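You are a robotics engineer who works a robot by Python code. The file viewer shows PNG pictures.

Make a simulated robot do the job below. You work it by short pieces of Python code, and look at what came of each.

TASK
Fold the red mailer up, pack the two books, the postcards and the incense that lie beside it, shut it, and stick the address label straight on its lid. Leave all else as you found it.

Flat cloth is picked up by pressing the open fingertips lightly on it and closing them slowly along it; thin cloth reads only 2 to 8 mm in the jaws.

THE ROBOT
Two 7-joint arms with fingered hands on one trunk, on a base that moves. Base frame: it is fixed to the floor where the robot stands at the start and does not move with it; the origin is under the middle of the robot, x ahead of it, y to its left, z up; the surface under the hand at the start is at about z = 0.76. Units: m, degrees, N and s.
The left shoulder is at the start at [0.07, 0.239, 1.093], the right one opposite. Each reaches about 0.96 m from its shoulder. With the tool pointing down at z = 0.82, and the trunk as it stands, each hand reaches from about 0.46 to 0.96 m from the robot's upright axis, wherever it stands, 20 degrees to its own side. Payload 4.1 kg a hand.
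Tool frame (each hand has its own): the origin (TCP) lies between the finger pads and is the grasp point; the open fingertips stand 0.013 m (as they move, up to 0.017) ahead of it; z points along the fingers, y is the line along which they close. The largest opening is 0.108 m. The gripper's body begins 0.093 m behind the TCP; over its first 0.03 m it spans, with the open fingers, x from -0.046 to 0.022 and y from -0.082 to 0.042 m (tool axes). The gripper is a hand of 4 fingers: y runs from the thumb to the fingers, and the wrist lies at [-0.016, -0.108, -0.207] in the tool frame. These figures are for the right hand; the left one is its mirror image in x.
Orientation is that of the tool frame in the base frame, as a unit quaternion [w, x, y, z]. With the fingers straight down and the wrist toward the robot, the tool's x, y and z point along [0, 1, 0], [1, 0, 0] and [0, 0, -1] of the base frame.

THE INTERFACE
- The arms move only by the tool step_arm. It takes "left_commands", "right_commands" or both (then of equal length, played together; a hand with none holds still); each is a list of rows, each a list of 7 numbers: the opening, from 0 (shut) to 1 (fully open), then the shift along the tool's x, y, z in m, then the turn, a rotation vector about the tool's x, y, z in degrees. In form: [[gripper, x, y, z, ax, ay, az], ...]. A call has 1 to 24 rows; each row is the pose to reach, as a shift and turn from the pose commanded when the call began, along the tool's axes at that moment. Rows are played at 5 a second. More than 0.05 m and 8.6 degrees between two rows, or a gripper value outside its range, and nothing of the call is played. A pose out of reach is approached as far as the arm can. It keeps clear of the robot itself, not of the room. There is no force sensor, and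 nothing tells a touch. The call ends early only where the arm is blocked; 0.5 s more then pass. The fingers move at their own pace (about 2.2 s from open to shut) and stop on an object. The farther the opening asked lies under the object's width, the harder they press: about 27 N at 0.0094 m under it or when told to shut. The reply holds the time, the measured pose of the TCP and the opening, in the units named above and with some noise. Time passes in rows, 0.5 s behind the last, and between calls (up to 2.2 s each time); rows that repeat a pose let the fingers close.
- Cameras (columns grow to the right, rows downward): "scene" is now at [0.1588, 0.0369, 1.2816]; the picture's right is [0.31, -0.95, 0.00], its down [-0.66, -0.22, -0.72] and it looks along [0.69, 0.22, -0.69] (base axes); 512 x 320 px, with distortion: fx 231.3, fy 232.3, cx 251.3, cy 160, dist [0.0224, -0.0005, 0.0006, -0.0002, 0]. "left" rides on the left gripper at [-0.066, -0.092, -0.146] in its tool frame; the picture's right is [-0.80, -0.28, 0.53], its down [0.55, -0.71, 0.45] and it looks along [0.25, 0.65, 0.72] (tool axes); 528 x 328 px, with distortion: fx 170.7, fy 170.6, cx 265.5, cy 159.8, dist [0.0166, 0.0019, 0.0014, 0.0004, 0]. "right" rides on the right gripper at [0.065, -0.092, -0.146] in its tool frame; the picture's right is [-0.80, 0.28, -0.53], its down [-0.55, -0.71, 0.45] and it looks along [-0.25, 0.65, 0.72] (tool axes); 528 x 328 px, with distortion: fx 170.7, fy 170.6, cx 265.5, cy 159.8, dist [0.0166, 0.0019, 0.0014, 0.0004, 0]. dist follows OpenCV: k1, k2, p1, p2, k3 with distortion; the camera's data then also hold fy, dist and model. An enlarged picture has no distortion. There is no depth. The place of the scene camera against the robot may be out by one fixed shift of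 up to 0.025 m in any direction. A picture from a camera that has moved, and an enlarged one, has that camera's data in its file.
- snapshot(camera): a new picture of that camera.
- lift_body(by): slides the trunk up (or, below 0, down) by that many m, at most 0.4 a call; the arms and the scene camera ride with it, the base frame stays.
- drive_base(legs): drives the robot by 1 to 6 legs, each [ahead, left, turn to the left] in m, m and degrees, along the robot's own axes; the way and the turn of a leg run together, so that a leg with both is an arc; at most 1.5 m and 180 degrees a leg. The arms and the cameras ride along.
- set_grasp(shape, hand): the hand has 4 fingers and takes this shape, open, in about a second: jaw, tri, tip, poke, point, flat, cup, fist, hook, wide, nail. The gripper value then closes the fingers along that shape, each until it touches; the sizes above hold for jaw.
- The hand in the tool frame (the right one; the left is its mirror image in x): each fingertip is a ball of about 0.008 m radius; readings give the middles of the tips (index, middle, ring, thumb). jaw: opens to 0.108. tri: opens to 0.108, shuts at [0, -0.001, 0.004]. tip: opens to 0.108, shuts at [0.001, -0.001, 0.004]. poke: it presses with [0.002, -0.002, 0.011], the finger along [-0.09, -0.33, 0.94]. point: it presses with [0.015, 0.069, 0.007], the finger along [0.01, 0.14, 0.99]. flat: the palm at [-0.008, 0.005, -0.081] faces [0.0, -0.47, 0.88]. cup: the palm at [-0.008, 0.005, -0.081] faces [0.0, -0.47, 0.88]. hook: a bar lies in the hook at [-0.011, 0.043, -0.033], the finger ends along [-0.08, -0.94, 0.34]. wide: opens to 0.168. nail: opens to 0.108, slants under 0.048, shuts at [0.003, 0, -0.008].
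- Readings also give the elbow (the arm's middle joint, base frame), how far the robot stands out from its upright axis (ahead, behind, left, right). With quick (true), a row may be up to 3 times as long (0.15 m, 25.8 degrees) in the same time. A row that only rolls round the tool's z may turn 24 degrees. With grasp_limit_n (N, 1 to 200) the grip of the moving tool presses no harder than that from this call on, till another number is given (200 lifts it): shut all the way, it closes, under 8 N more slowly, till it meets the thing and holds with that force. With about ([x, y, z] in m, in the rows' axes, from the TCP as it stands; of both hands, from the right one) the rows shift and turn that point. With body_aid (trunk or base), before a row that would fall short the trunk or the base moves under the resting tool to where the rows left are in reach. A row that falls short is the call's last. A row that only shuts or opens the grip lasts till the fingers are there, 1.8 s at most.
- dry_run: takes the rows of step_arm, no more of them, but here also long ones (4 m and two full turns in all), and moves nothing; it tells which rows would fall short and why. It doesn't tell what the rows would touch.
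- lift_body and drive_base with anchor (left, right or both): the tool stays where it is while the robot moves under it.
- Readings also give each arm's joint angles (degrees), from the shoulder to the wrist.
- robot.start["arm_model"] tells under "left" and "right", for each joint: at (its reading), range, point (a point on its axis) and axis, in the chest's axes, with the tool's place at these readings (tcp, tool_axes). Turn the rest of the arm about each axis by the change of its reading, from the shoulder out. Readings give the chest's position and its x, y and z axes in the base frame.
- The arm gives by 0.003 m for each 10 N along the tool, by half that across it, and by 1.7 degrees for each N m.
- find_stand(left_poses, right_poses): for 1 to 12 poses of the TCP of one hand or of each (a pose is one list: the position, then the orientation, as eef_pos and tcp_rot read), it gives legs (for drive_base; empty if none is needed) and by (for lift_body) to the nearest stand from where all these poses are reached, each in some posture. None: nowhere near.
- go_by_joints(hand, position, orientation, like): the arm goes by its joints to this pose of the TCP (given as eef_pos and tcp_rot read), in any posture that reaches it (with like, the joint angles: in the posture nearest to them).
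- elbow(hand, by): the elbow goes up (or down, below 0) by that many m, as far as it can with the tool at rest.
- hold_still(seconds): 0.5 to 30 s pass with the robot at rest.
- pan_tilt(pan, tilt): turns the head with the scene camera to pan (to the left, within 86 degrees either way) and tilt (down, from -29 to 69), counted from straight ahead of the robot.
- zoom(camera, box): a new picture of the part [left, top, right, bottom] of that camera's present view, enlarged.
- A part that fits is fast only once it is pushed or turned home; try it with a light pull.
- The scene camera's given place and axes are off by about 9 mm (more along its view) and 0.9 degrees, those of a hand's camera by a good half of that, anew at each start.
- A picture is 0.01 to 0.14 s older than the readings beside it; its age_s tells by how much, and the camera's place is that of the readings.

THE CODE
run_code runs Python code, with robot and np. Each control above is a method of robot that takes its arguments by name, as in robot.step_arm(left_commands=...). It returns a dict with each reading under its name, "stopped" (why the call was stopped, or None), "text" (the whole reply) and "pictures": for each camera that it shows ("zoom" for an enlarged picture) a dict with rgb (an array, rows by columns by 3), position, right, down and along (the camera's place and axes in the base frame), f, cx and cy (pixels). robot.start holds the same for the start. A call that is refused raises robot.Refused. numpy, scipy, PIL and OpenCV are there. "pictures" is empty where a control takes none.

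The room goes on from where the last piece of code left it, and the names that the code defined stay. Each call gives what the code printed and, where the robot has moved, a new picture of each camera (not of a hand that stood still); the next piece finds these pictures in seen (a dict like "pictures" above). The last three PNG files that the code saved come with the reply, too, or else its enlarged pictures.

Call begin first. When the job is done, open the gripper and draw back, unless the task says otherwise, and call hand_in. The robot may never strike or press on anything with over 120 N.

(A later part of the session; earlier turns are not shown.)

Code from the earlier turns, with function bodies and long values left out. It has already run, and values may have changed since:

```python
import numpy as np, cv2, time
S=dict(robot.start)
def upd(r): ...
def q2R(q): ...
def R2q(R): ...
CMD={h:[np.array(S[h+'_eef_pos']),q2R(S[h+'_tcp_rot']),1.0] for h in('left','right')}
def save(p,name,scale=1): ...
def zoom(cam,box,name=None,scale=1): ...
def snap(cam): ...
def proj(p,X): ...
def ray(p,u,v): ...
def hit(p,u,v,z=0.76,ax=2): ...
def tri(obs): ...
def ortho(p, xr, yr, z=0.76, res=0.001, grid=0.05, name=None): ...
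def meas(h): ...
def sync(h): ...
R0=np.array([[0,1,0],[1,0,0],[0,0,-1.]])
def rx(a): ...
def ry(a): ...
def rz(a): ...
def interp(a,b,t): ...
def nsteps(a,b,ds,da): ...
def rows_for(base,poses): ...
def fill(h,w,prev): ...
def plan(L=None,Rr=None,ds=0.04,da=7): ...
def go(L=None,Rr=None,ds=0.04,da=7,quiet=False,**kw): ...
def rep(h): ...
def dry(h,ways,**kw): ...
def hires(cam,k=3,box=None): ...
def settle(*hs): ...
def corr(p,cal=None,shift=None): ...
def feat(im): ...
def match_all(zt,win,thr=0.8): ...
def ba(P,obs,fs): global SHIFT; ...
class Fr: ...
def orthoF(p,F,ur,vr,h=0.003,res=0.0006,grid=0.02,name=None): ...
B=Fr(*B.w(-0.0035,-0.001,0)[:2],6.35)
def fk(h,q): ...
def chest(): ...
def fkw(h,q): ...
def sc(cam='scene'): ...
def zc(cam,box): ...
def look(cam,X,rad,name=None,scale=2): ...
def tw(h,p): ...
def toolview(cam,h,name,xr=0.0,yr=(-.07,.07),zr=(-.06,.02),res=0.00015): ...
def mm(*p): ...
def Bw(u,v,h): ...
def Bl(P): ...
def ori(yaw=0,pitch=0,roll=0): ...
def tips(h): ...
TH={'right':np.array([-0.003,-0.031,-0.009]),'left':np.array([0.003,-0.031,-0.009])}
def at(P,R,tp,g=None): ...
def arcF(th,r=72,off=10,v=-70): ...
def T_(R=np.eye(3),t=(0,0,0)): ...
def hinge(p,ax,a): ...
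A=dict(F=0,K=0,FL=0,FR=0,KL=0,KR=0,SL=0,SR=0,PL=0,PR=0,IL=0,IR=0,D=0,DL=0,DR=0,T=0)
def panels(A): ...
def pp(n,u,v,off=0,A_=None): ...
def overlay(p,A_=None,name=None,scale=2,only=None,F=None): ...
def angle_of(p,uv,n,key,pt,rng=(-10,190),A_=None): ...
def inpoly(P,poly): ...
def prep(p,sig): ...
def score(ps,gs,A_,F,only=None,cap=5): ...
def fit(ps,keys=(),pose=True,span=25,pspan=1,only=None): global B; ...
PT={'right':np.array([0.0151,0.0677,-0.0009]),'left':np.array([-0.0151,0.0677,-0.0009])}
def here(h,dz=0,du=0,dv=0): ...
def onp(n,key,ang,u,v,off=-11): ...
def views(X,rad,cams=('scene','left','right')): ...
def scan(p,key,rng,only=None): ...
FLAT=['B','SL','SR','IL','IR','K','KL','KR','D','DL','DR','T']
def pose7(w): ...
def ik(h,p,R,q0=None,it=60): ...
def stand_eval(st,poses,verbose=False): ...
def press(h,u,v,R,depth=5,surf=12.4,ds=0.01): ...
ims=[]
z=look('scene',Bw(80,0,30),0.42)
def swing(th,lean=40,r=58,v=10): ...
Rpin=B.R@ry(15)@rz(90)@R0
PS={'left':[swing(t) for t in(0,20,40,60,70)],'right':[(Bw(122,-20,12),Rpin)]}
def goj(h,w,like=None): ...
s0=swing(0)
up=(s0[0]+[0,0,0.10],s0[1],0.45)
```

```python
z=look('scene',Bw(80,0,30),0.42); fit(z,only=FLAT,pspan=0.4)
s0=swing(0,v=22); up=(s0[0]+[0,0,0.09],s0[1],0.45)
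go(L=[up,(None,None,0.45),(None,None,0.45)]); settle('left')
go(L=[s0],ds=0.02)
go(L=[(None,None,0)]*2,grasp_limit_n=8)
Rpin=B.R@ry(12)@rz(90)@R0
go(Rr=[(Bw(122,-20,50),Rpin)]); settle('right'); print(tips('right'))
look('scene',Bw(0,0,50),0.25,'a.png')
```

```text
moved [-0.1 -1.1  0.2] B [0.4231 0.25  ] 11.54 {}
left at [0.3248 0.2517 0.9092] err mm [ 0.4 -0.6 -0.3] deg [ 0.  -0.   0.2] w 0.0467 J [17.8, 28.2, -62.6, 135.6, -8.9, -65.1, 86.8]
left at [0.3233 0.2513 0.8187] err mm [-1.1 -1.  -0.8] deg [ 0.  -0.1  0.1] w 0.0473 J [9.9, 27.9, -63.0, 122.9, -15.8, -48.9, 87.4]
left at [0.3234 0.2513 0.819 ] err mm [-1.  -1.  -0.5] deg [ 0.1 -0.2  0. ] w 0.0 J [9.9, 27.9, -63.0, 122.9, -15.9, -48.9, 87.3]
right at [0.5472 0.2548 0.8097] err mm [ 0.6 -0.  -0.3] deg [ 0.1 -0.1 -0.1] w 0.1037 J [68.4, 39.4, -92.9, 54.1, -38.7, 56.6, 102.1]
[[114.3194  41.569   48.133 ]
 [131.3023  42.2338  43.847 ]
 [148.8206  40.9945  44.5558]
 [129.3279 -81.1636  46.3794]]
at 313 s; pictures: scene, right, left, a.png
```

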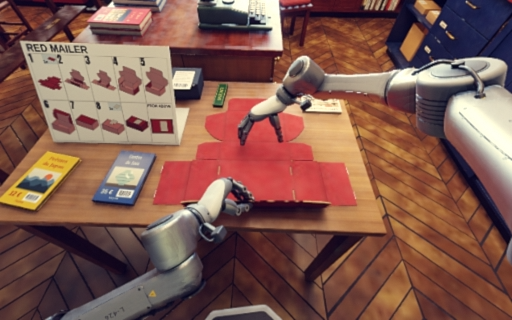

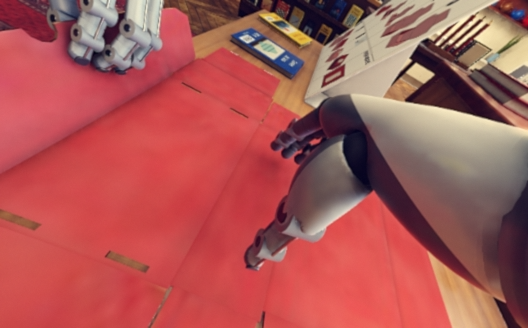

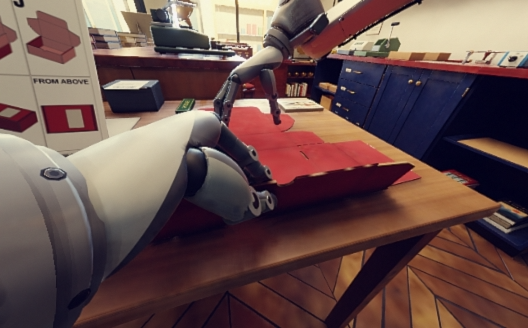

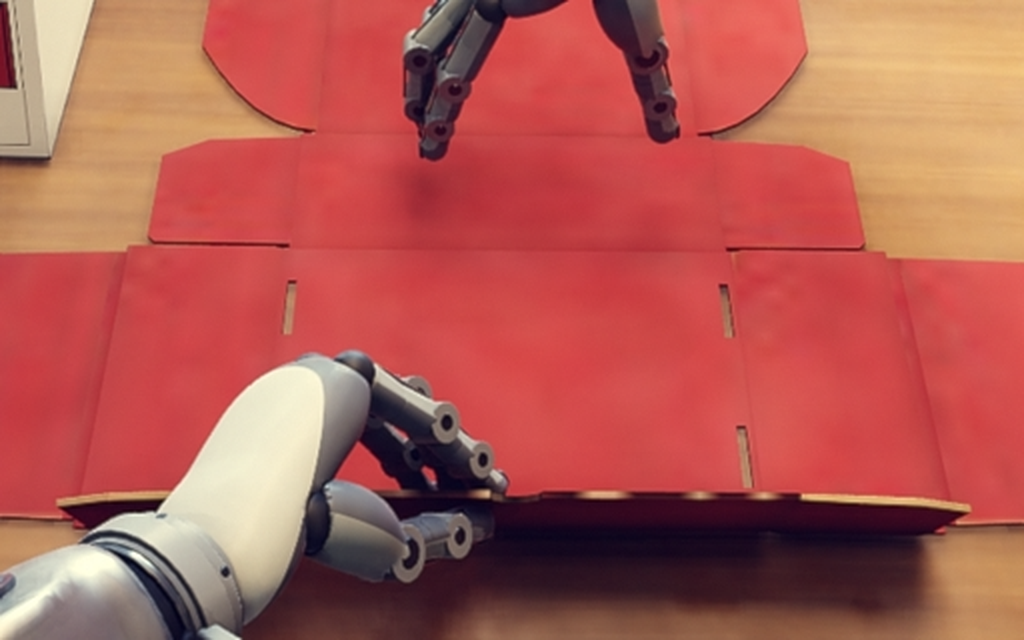

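```python
Rpin=B.R@rx(2)@ry(15)@rz(90)@R0
go(Rr=[(Bw(108,-10,40),Rpin)],quiet=True)
go(Rr=[press('right',108,-10,Rpin,6)],ds=0.008); print(tips('right'))
go(L=[swing(t,v=22) for t in range(5,31,5)],ds=0.01,da=4)
look('scene',Bw(30,0,70),0.35,'a.png')
```

```text
right at [0.5304 0.2624 0.7761] err mm [-0.5  0.6  3.9] deg [ 0.2  0.1 -0.4] w 0.103 J [64.7, 35.8, -92.2, 49.6, -36.4, 58.0, 99.2]
[[ 99.561   52.4096  17.3073]
 [115.305   52.0136  11.9231]
 [133.8111  51.8996  11.8182]
 [114.3109 -71.1666   9.1615]]
left at [0.3731 0.2627 0.9022] err mm [-2.5 -0.1  0.7] deg [-0.1 -0.2 -0.2] w 0.0002 J [35.2, 29.7, -53.1, 127.4, 35.6, -76.1, 94.4]
at 318 s; pictures: scene, right, left, a.png
```

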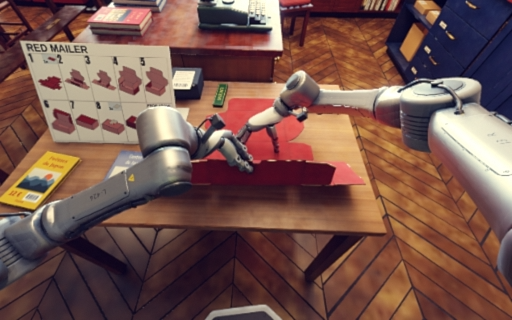

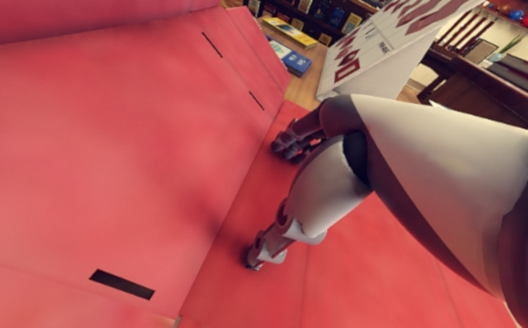

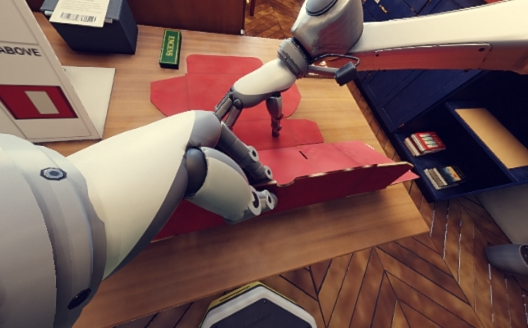

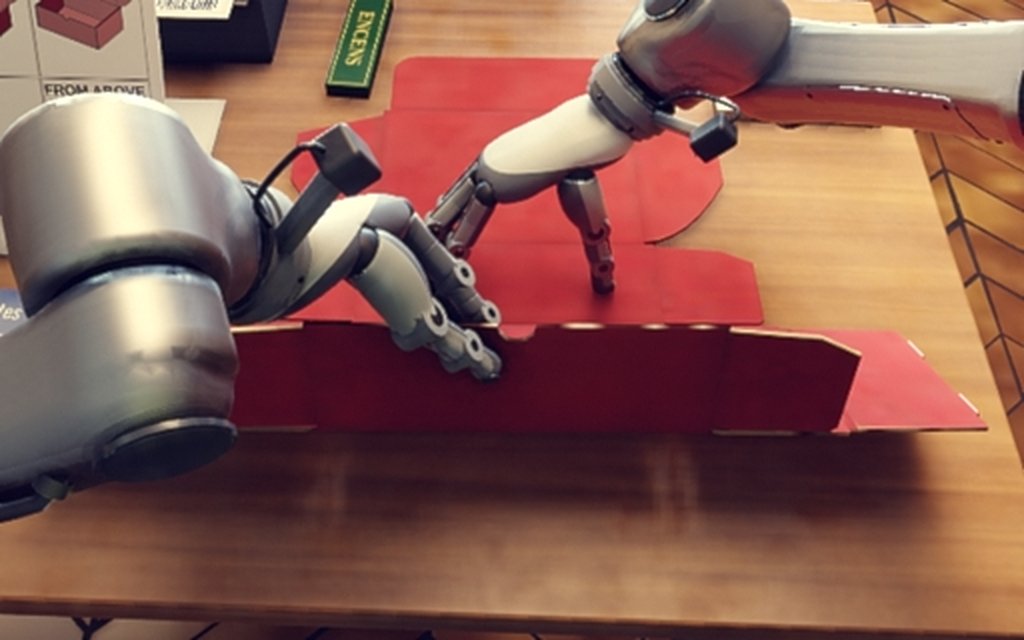

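```python
go(L=[swing(t,v=22) for t in (35,40,45,50,54,58)],ds=0.01,da=4)
upd(robot.hold_still(seconds=3))
look('scene',Bw(60,0,120),0.3,'a.png')
```

```text
left at [0.4517 0.2794 0.945 ] err mm [-2.1  0.6  0.1] deg [-0.2  0.2 -0.2] w 0.0 J [52.5, 25.1, -42.3, 100.7, 74.9, -86.7, 90.7]
at 325 s; pictures: scene, left, a.png
```

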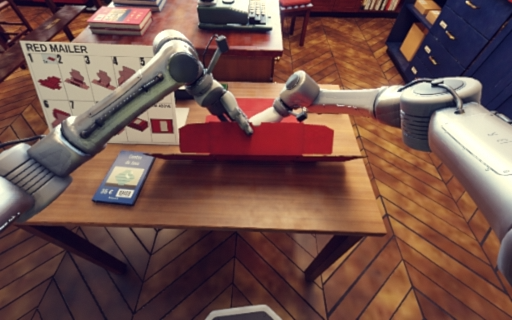

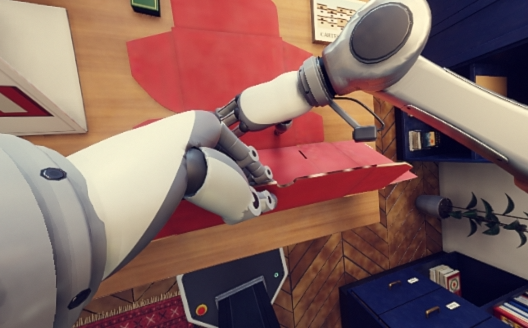

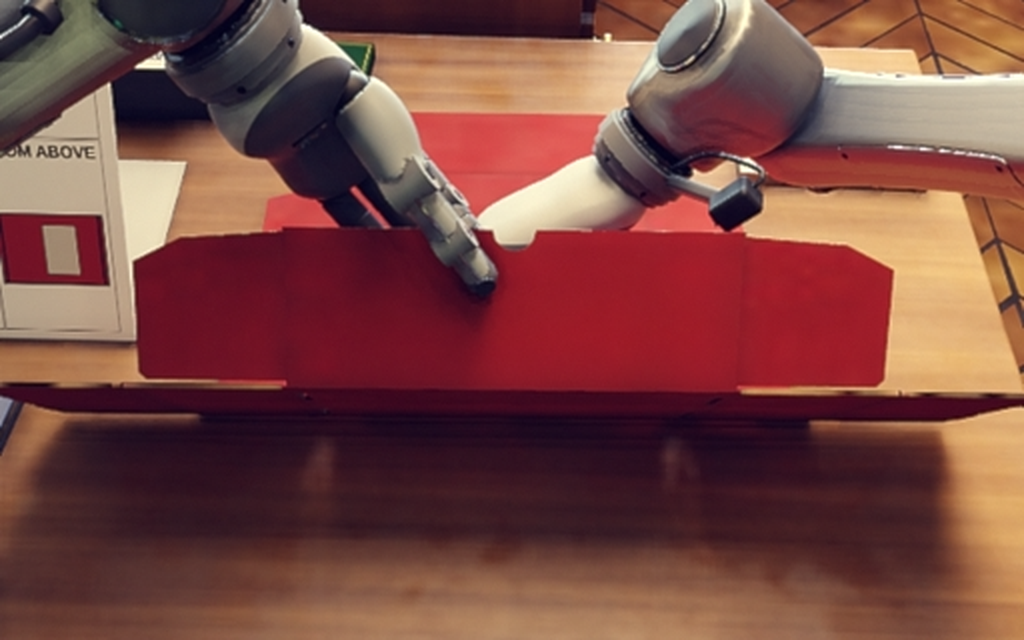

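```python
c=Bl(sc('right')['position']); print(c)
best=58
for t in(58,62,66,70):
    M=hinge((83,0),(0,1,0),t); e=np.array([(M@np.r_[pp('F',-83-r,-100,0),1])[:3] for r in range(0,85,4)]); d=np.hypot(e[:,0]-c[0],e[:,2]-c[2]).min(); print(t,d)
    if d>32: best=t
go(L=[swing(t,v=22) for t in range(58,best+1,4)],ds=0.01,da=4)
upd(robot.hold_still(seconds=8))
go(Rr=[(here('right',25,25,0),None),(here('right',60,60,-120),None),(here('right',140,30,-330),ori(80))],ds=0.03)
go(L=[swing(t,v=22) for t in list(range(best-5,0,-5))+[0]],ds=0.012,da=5)
A['K']=28
look('scene',Bw(80,0,60),0.4,'a.png')
```

```text
[  88.0755 -106.8747  165.6548]
58 49.21945089751765
62 41.330490122878324
66 34.009885477883
70 27.318518411881847
left at [0.4775 0.2836 0.9493] err mm [-1.6 -0.3 -0.4] deg [0.1 0.1 0.1] w 0.0003 J [57.2, 22.2, -41.2, 88.5, 81.9, -90.2, 87.7]
right at [ 0.6271 -0.0576  0.9109] err mm [ 0.8 -2.1 -1.3] deg [0.1 0.  0.2] w 0.1033 J [62.1, 73.5, -85.1, 62.3, -35.4, 62.4, 85.3]
left at [0.3228 0.2522 0.8197] err mm [-1.6 -0.1  0.2] deg [-0.   0.2 -0.2] w 0.0007 J [10.7, 28.4, -63.5, 123.1, -15.3, -49.2, 88.1]
at 348 s; pictures: scene, right, left, a.png
```

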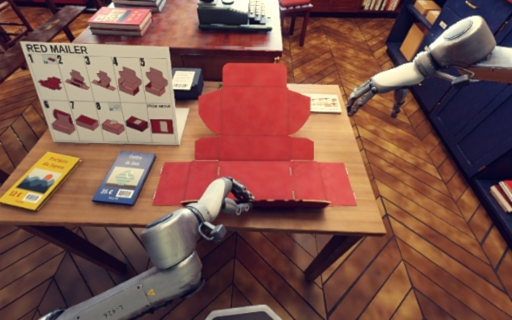

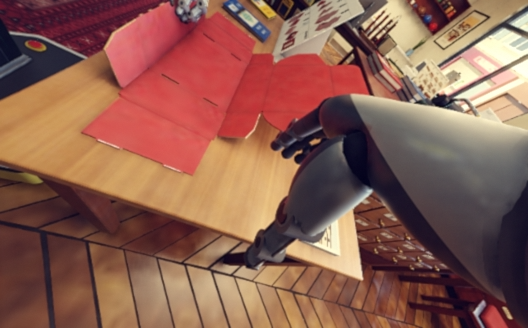

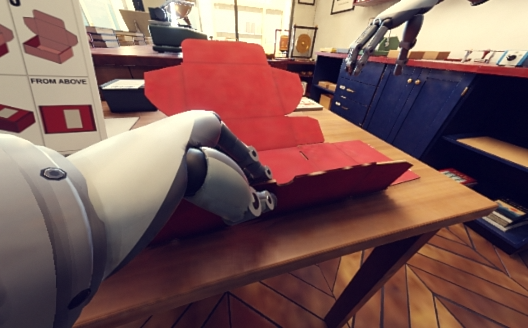

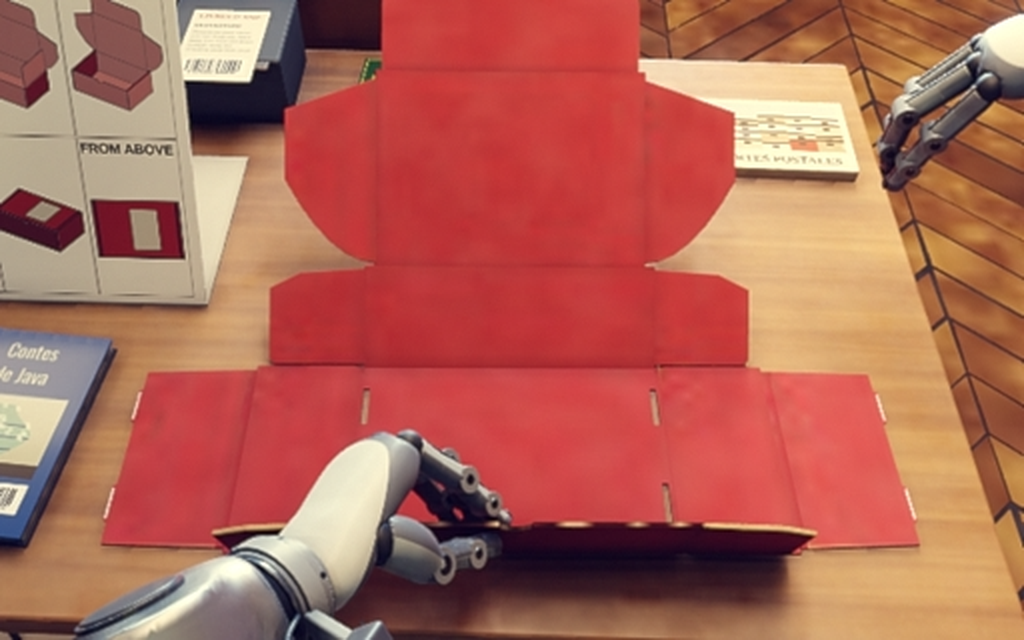

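```python
go(L=[(None,None,0.45)]*4,quiet=True); go(L=[(here('left',100),None)],quiet=True)
go(L=[(Bw(-90,200,200),ori(-60),1.0)]); settle('left','right')
BASE=['B','SL','SR','IL','IR']
zs=[look('scene',Bw(80,0,60),0.45),look('left',Bw(80,0,60),0.4),look('right',Bw(80,0,60),0.4)]
fit(zs[:1],only=BASE,pspan=0.6); fit(zs,['K','D','T','F'],pose=False,span=14); overlay(zs[0],name='a.png');overlay(zs[2],name='b.png')
```

```text
left at [0.2943 0.4277 0.9599] err mm [-0.5 -0.2 -0.1] deg [-0.1 -0.1 -0.2] w 0.1021 J [61.3, 71.7, -73.5, 143.2, 59.4, -46.9, 27.2]
moved [-2.1  0.   0.1] B [0.421  0.2496] 11.65 {}
moved [0 0 0] B [0.421  0.2496] 11.65 {'K': 39.3, 'D': -2.3, 'T': 0.5, 'F': 77.1}
at 355 s; pictures: scene, left, a.png, b.png
```

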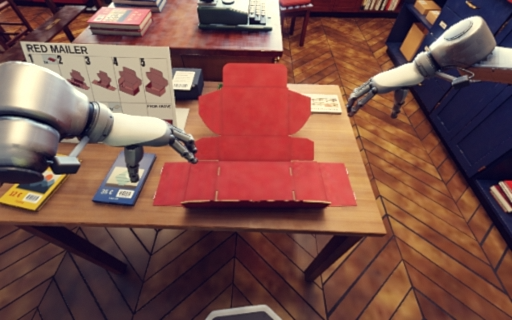

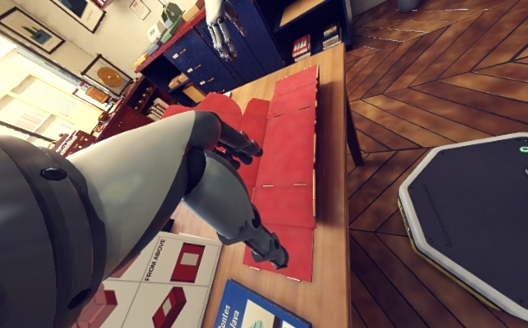

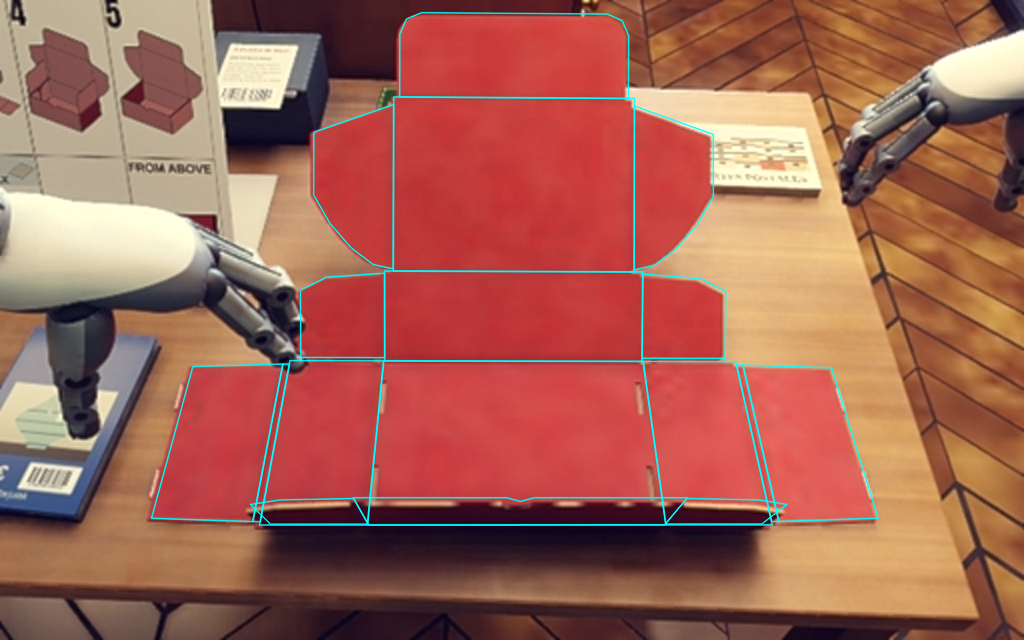

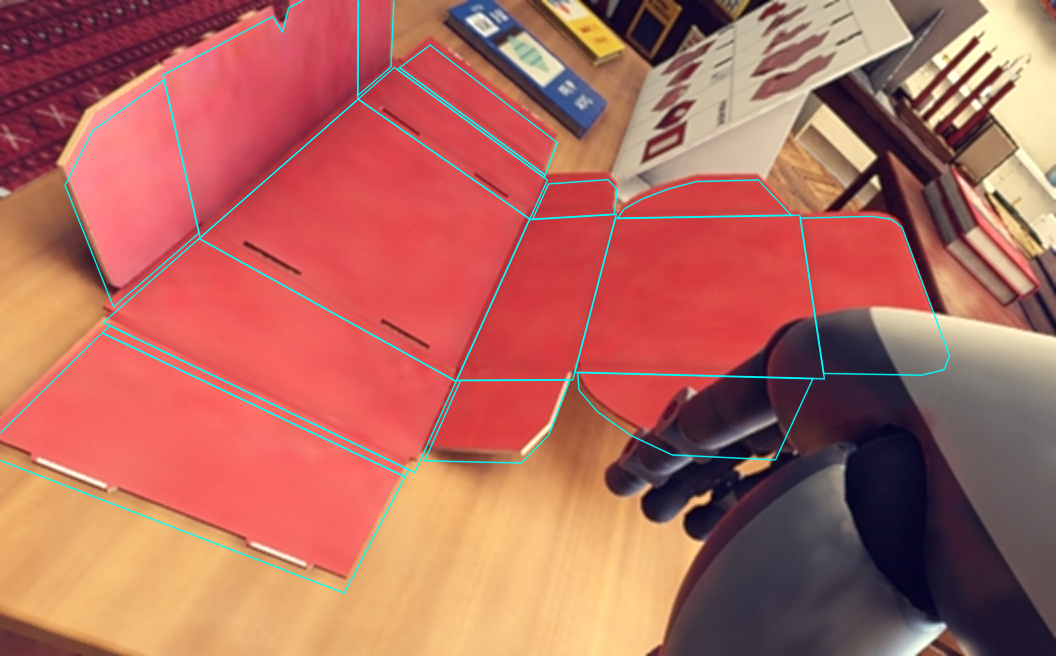

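```python
def pk(n,u,v,off,**kw): return pp(n,u,v,off,{**A,**kw})
Rh=B.R@rx(-2.4)@ry(-18)@rz(-90)@R0
PS={'left':[(Bw(-46,-10,12),Rh)],'right':[at(pk('T',345,-86,-14),ori(92,45),PT['right']),at(pk('T',345,-86,-12,K=90,D=18),ori(92,45),PT['right']),at(pk('K',155,-95,-11,K=65),ori(120,35),PT['right']),at(pk('K',155,-95,-11,K=118),ori(110,25),PT['right'])]}
for st in[(0.06,0,5,-0.08),(0.09,-0.03,10,-0.08),(0.09,-0.06,15,-0.08),(0.1,-0.1,20,-0.08),(0.08,-0.12,25,-0.08)]: print(st,stand_eval(st,PS))
```

```text
(0.06, 0, 5, -0.08) [19, -47, 33, 17, 47]
(0.09, -0.03, 10, -0.08) [15, 25, 23, 29, 53]
(0.09, -0.06, 15, -0.08) [16, 36, 16, 34, 47]
(0.1, -0.1, 20, -0.08) [14, 49, 8, 42, 40]
(0.08, -0.12, 25, -0.08) [19, 49, 7, 42, 39]
at 355 s; pictures: none, as the robot has not moved
```

```python
go(L=[(Bw(-30,100,200),ori(-85))],Rr=[(Bw(150,-330,170),ori(90,20))])
upd(robot.lift_body(by=-0.08,anchor='both'))
upd(robot.drive_base(legs=[[0.09,-0.045,0],[0,0,12]],anchor='both'))
upd(robot.pan_tilt(pan=-14,tilt=45)); upd(robot.set_grasp(shape='point',hand='right')); CMD['right'][2]=1
settle('left','right'); rep('left');rep('right')
go(L=[(Bw(-30,-10,130),Rh)]); settle('left')
go(L=[(Bw(-46,-10,40),Rh)],quiet=True)
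go(L=[press('left',-46,-10,Rh,5)],ds=0.008); print(tips('left')[:,2])
Rp=ori(92,45)
w=[at(pk('T',345,-230,-20),Rp,PT['right']),at(pk('T',345,-86,-20),Rp,PT['right'])]
dry('right',w+[at(pk('T',345,-86,-12,K=k,D=16),Rp,PT['right']) for k in(50,70,90)])
```

```text
left at [0.3709 0.3407 0.96  ] err mm [-0.5 -0.8  0. ] deg [0.2 0.4 0. ] w 0.1045 J [74.4, 52.9, -75.9, 124.5, 86.3, -47.2, -5.0]
right at [ 0.6351 -0.0422  0.9271] err mm [ 0.6  1.1 -2.9] deg [ 0.   0.2 -0.1] w 0.1033 J [57.1, 64.5, -79.1, 42.9, -19.8, 83.8, 66.9]
left at [0.372  0.3416 0.9593] err mm [0. 0. 0.] deg [0. 0. 0.] w 0.1045 J [82.9, 50.3, -71.8, 134.0, 93.7, -50.9, -2.2]
right at [ 0.6351 -0.0431  0.9294] err mm [0. 0. 0.] deg [0. 0. 0.] w 0.0001 J [37.6, 102.9, -72.5, 89.6, -7.1, 64.8, 63.8]
left at [0.3939 0.2335 0.8908] err mm [ 0.3 -0.2  0.8] deg [0.2 0.3 0.1] w 0.1045 J [73.0, 32.1, -81.3, 135.6, 47.1, -54.1, 13.3]
left at [0.3767 0.2306 0.7725] err mm [-1.2  0.1  0.9] deg [ 0.  -0.3 -0.1] w 0.1045 J [58.6, 28.9, -90.0, 128.7, 30.8, -50.6, 8.8]
[ 9.1702 14.357  23.4984  9.7421]
right hand would fall short: row 1 (row 1: the arm is stretched; short by 0.01 m and 1.0 degrees; another posture of the arm reaches the last pose; with body_aid the robot looks for a place from which the rows are in reach)
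right fingertips at the last pose, as now bent (base frame): [[0.482, 0.175, 1.017], [0.529, 0.087, 1.011], [0.546, 0.085, 1.013], [0.496, 0.133, 1.018]]
at 370 s; pictures: scene, right, left
```

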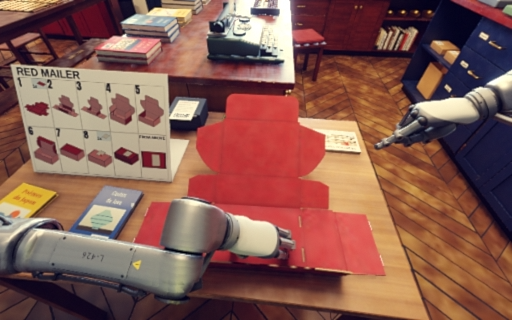

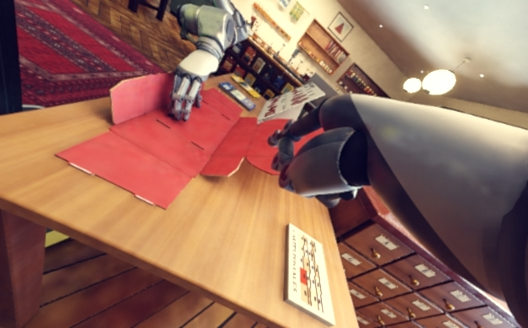

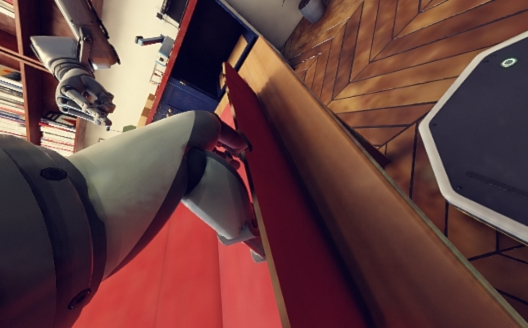

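```python
upd(robot.hold_still(seconds=1)); rep('left'); print(tips('left')[:,2])
z=look('scene',Bw(80,0,60),0.45); fit(z,only=['B','SR','IR','K','KR','D','DR','DL','T'],pspan=0.3)
Rp=ori(92,45)
w=[at((262,-225,135),Rp,PT['right']),at(pk('T',348,-140,-20),Rp,PT['right']),at(pk('T',348,-86,-20),Rp,PT['right'])]
dry('right',w)
go(Rr=w[:1]); settle('right'); go(Rr=w[1:],ds=0.02); print(tips('right'))
look('scene',Bw(250,-100,150),0.2,'a.png')
```

```text
left at [0.3772 0.2299 0.7727] err mm [-0.7 -0.6  1.1] deg [ 0.1 -0.3  0.1] w 0.1045 J [58.6, 28.9, -90.0, 128.7, 30.7, -50.8, 8.9]
[ 8.3659 14.4572 23.6001 10.0425]
moved [-3.3 -0.9  0.6] B [0.4179 0.248 ] 12.23 {}
every row is in reach
right fingertips at the last pose, as now bent (base frame): [[0.734, 0.229, 0.906], [0.782, 0.142, 0.9], [0.799, 0.139, 0.902], [0.748, 0.187, 0.907]]
right at [0.7467 0.041  0.8473] err mm [-1.2 -0.6  0.8] deg [ 0.1 -0.2  0.1] w 0.0001 J [42.8, 64.2, -74.2, 38.2, 4.9, 93.3, 57.2]
right at [0.7586 0.1868 0.8624] err mm [-1.5  0.4  1.5] deg [ 0.   0.  -0.2] w 0.0001 J [49.8, 57.7, -72.6, 45.6, 1.6, 77.7, 63.2]
[[ 304.8078  -85.4634  145.7664]
 [ 331.8488 -180.3176  139.4322]
 [ 348.5625 -186.7176  141.8287]
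 [ 309.4046 -129.1094  147.5179]]
at 377 s; pictures: scene, right, left, a.png
```

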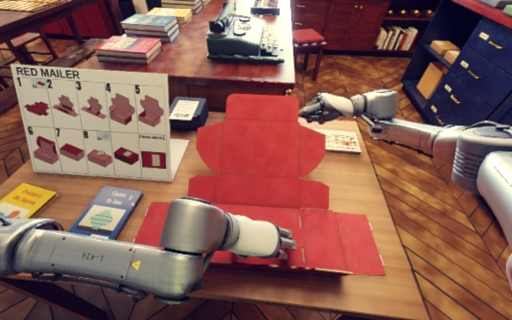

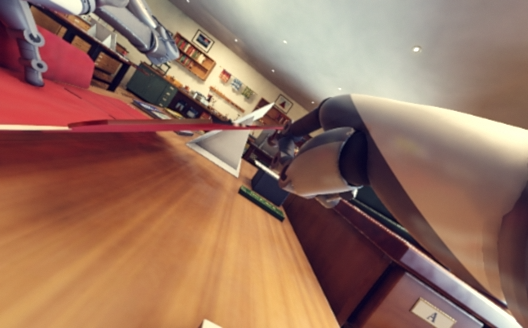

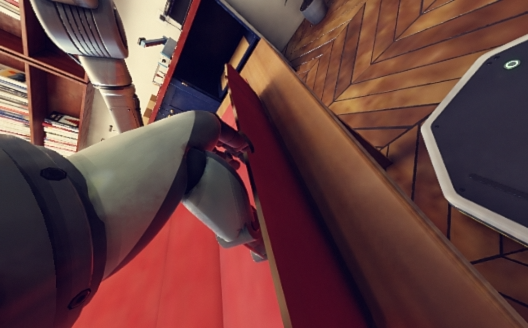

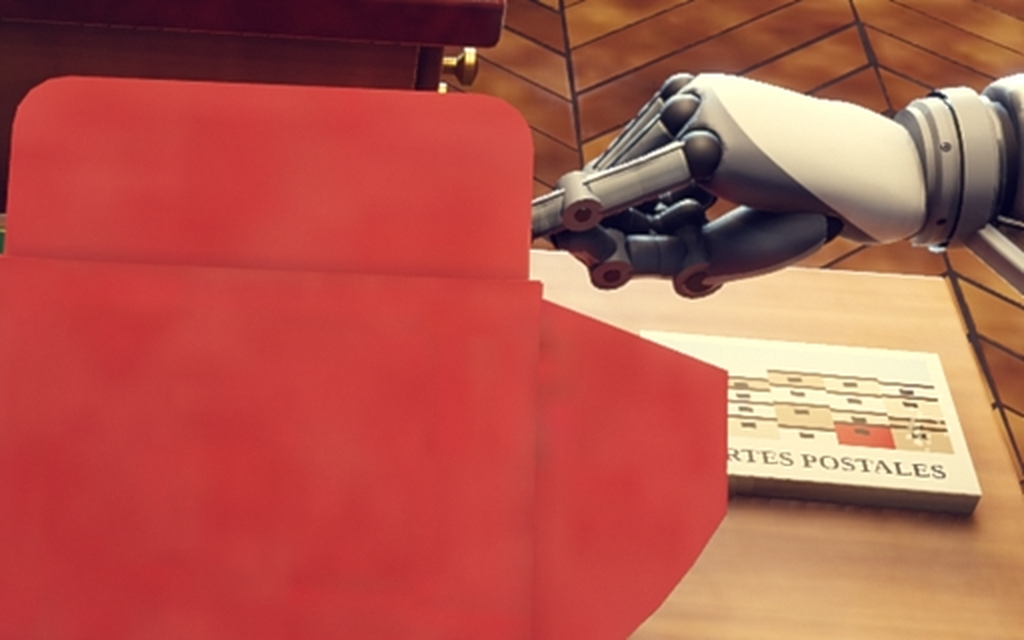

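```python
go(L=[(here('left',-2.5),None)],ds=0.003); print(tips('left')[:,2])
go(Rr=[at(pk('T',348,-86,-12,K=39,D=d),Rp,PT['right']) for d in(0,)]+[at(pk('T',348,-86,-12,K=k,D=min(16,(k-39)*0.7)),Rp,PT['right']) for k in range(45,91,5)],ds=0.009)
upd(robot.hold_still(seconds=3))
A.update(K=90,D=16); zs=[look('scene',Bw(60,0,130),0.45),look('right',Bw(80,-50,100),0.3)]
fit(zs[:1],only=['B','SR','IR'],pspan=0.6); fit(zs,['K','D','T','DR','KR'],pose=False,span=12); overlay(zs[0],name='a.png');overlay(zs[1],name='b.png')
```

```text
left at [0.3775 0.2276 0.7747] err mm [-0.4 -2.9  5.6] deg [-0.6 -0.6 -0. ] w 0.1005 J [58.4, 28.9, -89.8, 128.8, 30.4, -50.4, 8.9]
[10.1383 17.2398 26.4315 11.7224]
right at [0.5051 0.1321 0.9786] err mm [-0.4  0.8  2.8] deg [-0.1  0.1 -0.3] w 0.1038 J [21.5, 100.0, -55.3, 122.9, 16.1, 45.0, 48.1]
moved [-0.8 -0.   0.2] B [0.4172 0.2478] 12.44 {}
moved [0 0 0] B [0.4172 0.2478] 12.44 {'K': 87.9, 'D': 16.0, 'T': 1.4, 'DR': 5.8, 'KR': -4.0}
at 393 s; pictures: scene, right, a.png, b.png
```

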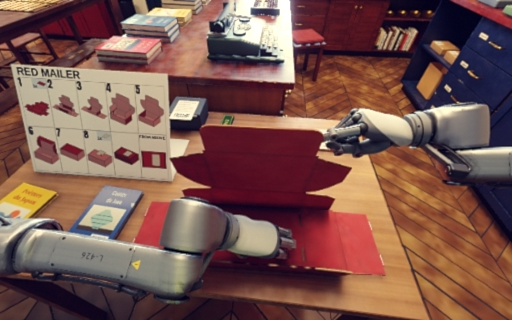

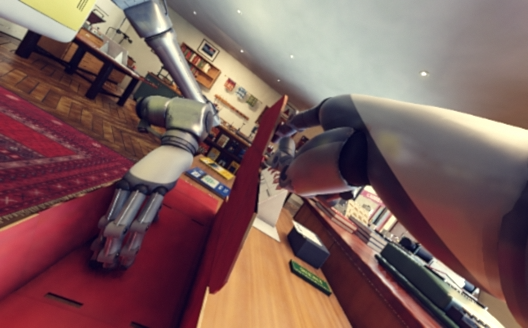

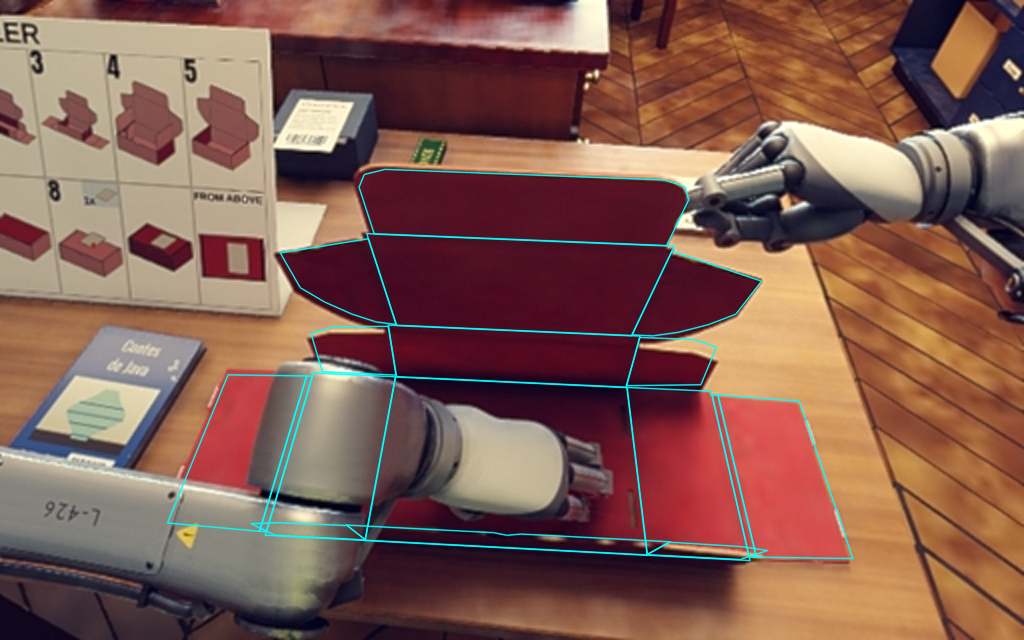

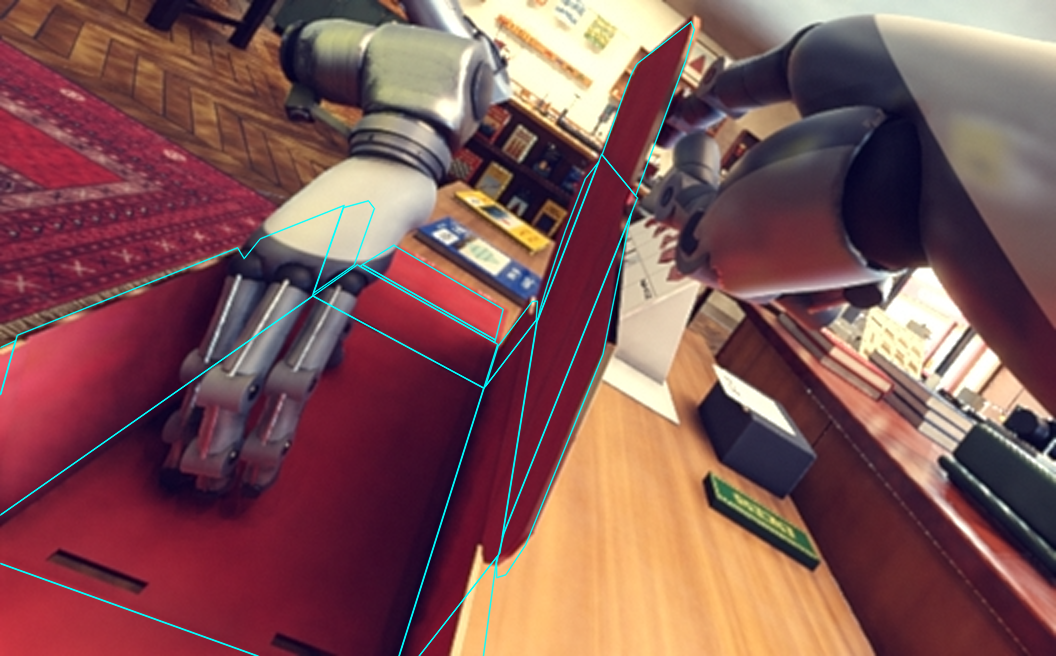

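```python
def grid2(ps,k1,r1,k2,r2,only=None,sig=1.5):
    gs=[prep(p,sig) for p in ps]; res=[(score(ps,gs,{**A,k1:a,k2:b},B,only),a,b) for a in np.arange(*r1) for b in np.arange(*r2)]
    res.sort(reverse=True); print([(int(s),float(a),float(b)) for s,a,b in res[:5]]); A[k1],A[k2]=float(res[0][1]),float(res[0][2])
A.update(KR=0,DR=0,T=0)
grid2(zs,'K',(85,105,1),'D',(0,20,1),['K','KL','KR','D','DL','DR','T'])
overlay(zs[0],name='a.png');overlay(zs[1],name='b.png')
```

```text
[(1373, 94.0, 8.0), (1341, 93.0, 9.0), (1319, 96.0, 5.0), (1308, 93.0, 10.0), (1295, 99.0, 1.0)]
at 393 s; pictures: a.png, b.png
```

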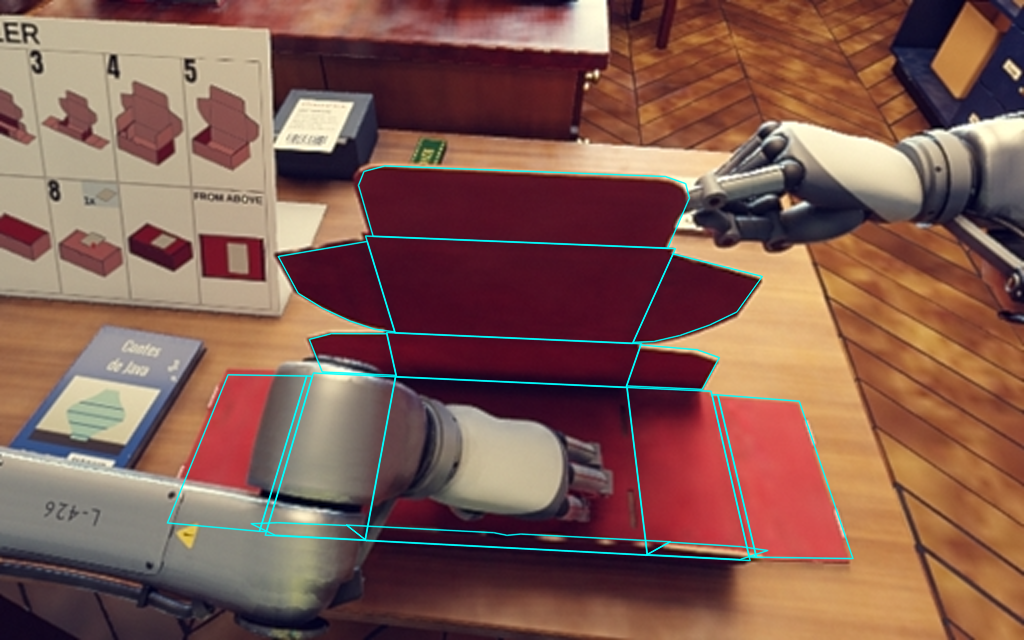

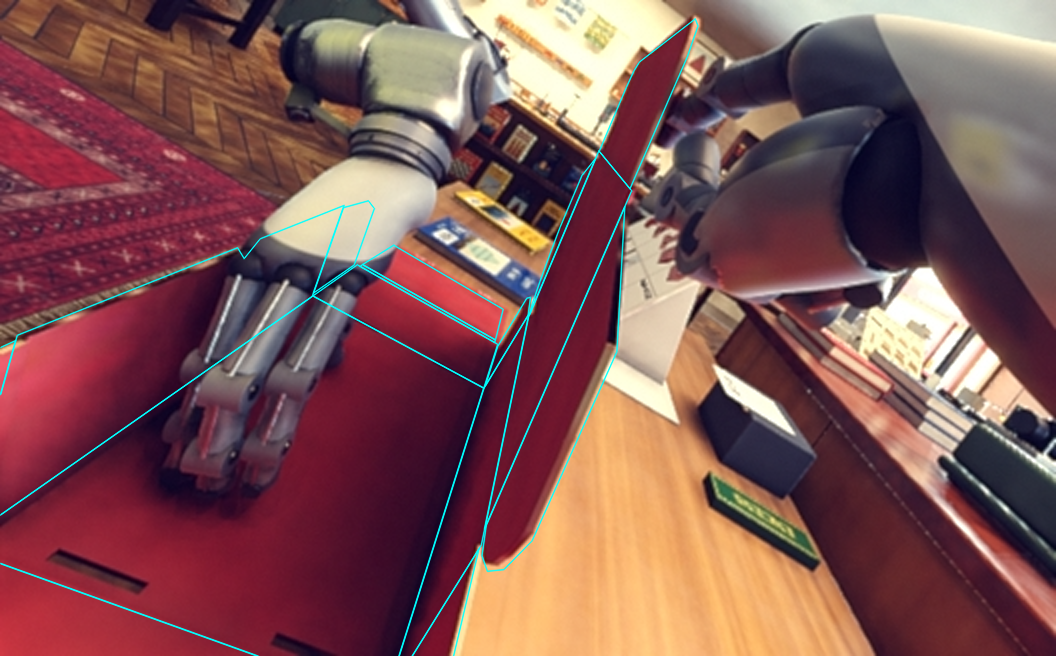

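```python
print(tips('right')[0],pk('T',348,-86,-12))
w=[at(pk('T',348,-86,-12,K=k,D=8),Rp,PT['right']) for k in range(97,113,3)]
dry('right',w)
go(Rr=w,ds=0.008)
upd(robot.hold_still(seconds=10))
zs=[look('scene',Bw(60,0,130),0.45),look('right',Bw(30,-50,100),0.3)]
grid2(zs,'K',(105,120,1),'D',(0,16,1),['K','KL','KR','D','DL','DR','T']); overlay(zs[1],name='a.png')
go(Rr=[at(pk('T',348,-86,-12,K=k,D=0),Rp,PT['right']) for k in range(114,71,-6)]+[at(pk('T',348,-230,-12,K=72,D=0),Rp,PT['right'])],ds=0.02)
upd(robot.hold_still(seconds=2))
zs=[look('scene',Bw(60,0,130),0.45),look('right',Bw(80,-50,100),0.3)]
grid2(zs,'K',(76,104,1),'D',(-6,8,1),['K','KL','KR','D','DL','DR','T']); overlay(zs[0],name='b.png'); overlay(zs[1],name='c.png')
```

```text
[ 44.538  -84.8843 266.8593] [ 51.1081 -86.     266.3156]
every row is in reach
right fingertips at the last pose, as now bent (base frame): [[0.407, 0.159, 1.006], [0.456, 0.072, 0.995], [0.473, 0.069, 0.997], [0.422, 0.117, 1.002]]
right at [0.434  0.1161 0.9579] err mm [0.1 0.5 2.8] deg [-0.   0.2 -0.2] w 0.0001 J [11.5, 106.9, -56.5, 135.4, 24.5, 42.7, 30.3]
[(1897, 119.0, 5.0), (1762, 118.0, 6.0), (1739, 118.0, 7.0), (1667, 119.0, 4.0), (1627, 119.0, 6.0)]
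right at [0.664  0.0194 0.9663] err mm [-1.1  0.2  3.5] deg [ 0.   0.  -0.2] w 0.1039 J [33.3, 90.1, -63.6, 79.7, 7.8, 77.0, 60.0]
[(1651, 88.0, 0.0), (1638, 87.0, 1.0), (1621, 86.0, 3.0), (1605, 87.0, 2.0), (1603, 89.0, -2.0)]
at 420 s; pictures: scene, right, a.png, b.png, c.png
```

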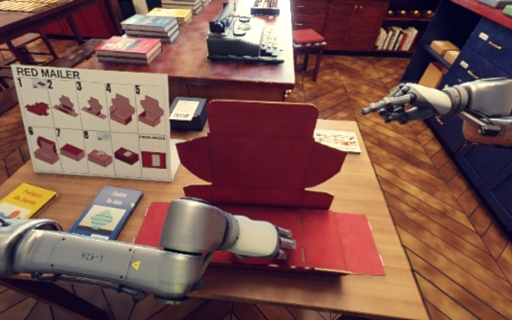

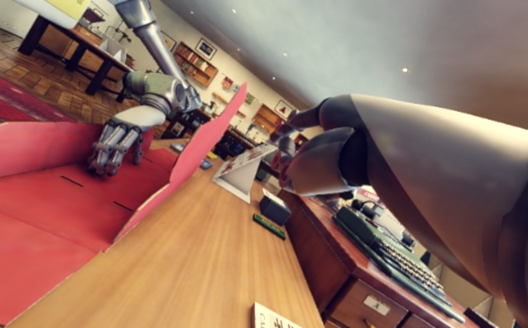

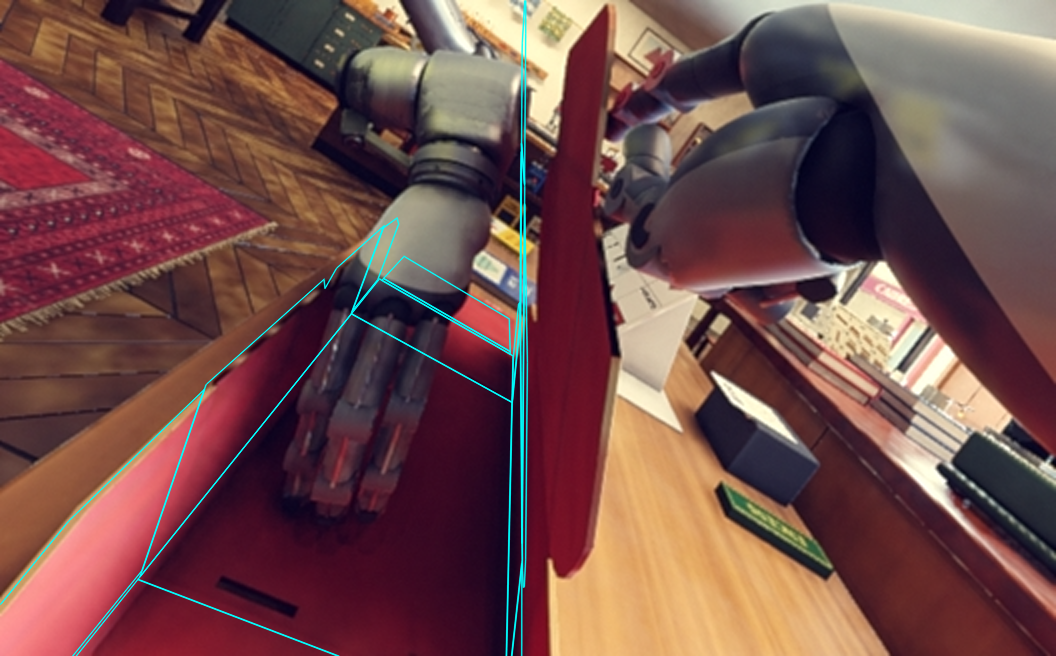

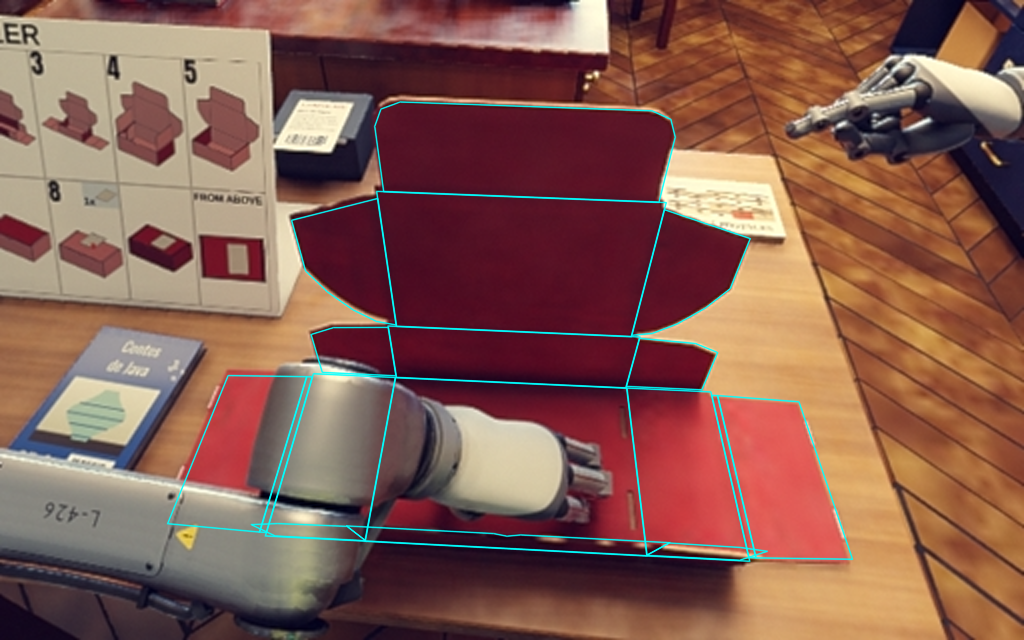

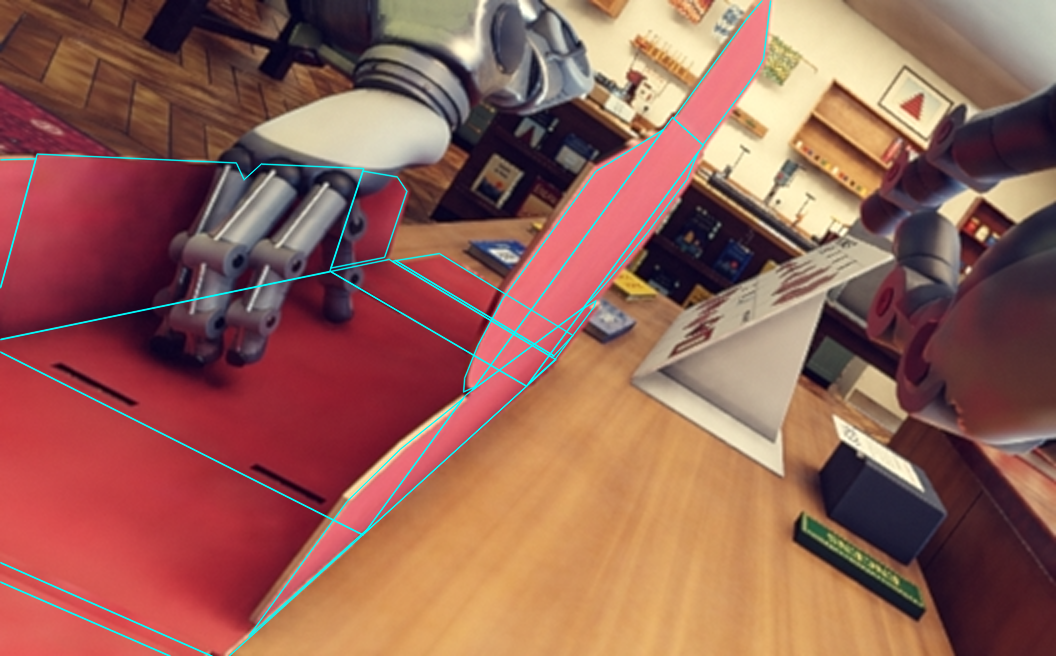

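```python
def stand_to(u,v,da=0,anchor='both'):
    x,y,a=S['robot x, y, heading']; P=Bw(u,v,0); d=rz(-a)@[P[0]-x,P[1]-y,0]; t=B.a+da-a
    legs=[[0,0,float(t)]] if abs(t)>0.5 else []
    d2=rz(-t)@d if legs else d
    legs+=[[float(d2[0]),float(d2[1]),0]]
    kw={'anchor':anchor} if anchor else {}
    r=upd(robot.drive_base(legs=legs,**kw)); settle('left','right'); print('robot in B',np.round(Bl([*S['robot x, y, heading'][:2],0.76])),round(S['robot x, y, heading'][2]-B.a,1),'chest',S['chest position'][2])
def trunk_to(z,anchor='both'):
    kw={'anchor':anchor} if anchor else {}
    upd(robot.lift_body(by=float(z-S['chest position'][2]),**kw)); settle('left','right')
go(L=[(here('left',110,15),None),(Bw(-30,120,170),ori(-70))],Rr=[(here('right',0,-100,-30),None),(Bw(-60,-280,150),ori(60,20))])
stand_to(-570,0,0); trunk_to(1.21); upd(robot.pan_tilt(pan=0,tilt=50)); settle('left','right'); rep('left');rep('right')
zs=[look('scene',Bw(30,0,110),0.45),look('left',Bw(0,0,60),0.35),look('right',Bw(0,0,60),0.35)]
fit(zs[:1],only=BASE,pspan=0.5); fit(zs,['K','F'],pose=False,span=8); overlay(zs[0],name='a.png')
```

```text
left at [0.3631 0.3586 0.9288] err mm [ 1.1  0.1 -1.2] deg [-0.1 -0.  -0.3] w 0.1029 J [75.1, 53.0, -73.6, 139.9, 72.6, -51.6, 19.4]
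right at [ 0.4177 -0.0366  0.9103] err mm [-1.2  1.9  0.3] deg [ 0.2  0.3 -0.1] w 0.1039 J [-47.0, 51.4, 38.6, 129.7, -69.5, 57.2, 125.3]
robot in B [-445.    6.    0.] 11.7 chest 1.1395
left at [0.3626 0.3568 0.9306] err mm [0. 0. 0.] deg [0. 0. 0.] w 0.1029 J [64.2, 55.2, -77.6, 140.6, 58.6, -50.4, 21.0]
right at [ 0.4177 -0.0381  0.9115] err mm [0. 0. 0.] deg [0. 0. 0.] w 0.1039 J [-39.0, 50.7, 23.7, 124.5, -75.6, 54.6, 119.6]
moved [ 1.2  3.7 -0.7] B [0.4176 0.2517] 11.76 {}
moved [0 0 0] B [0.4176 0.2517] 11.76 {'K': 88.7, 'F': 74.5}
at 433 s; pictures: scene, right, left, a.png
```

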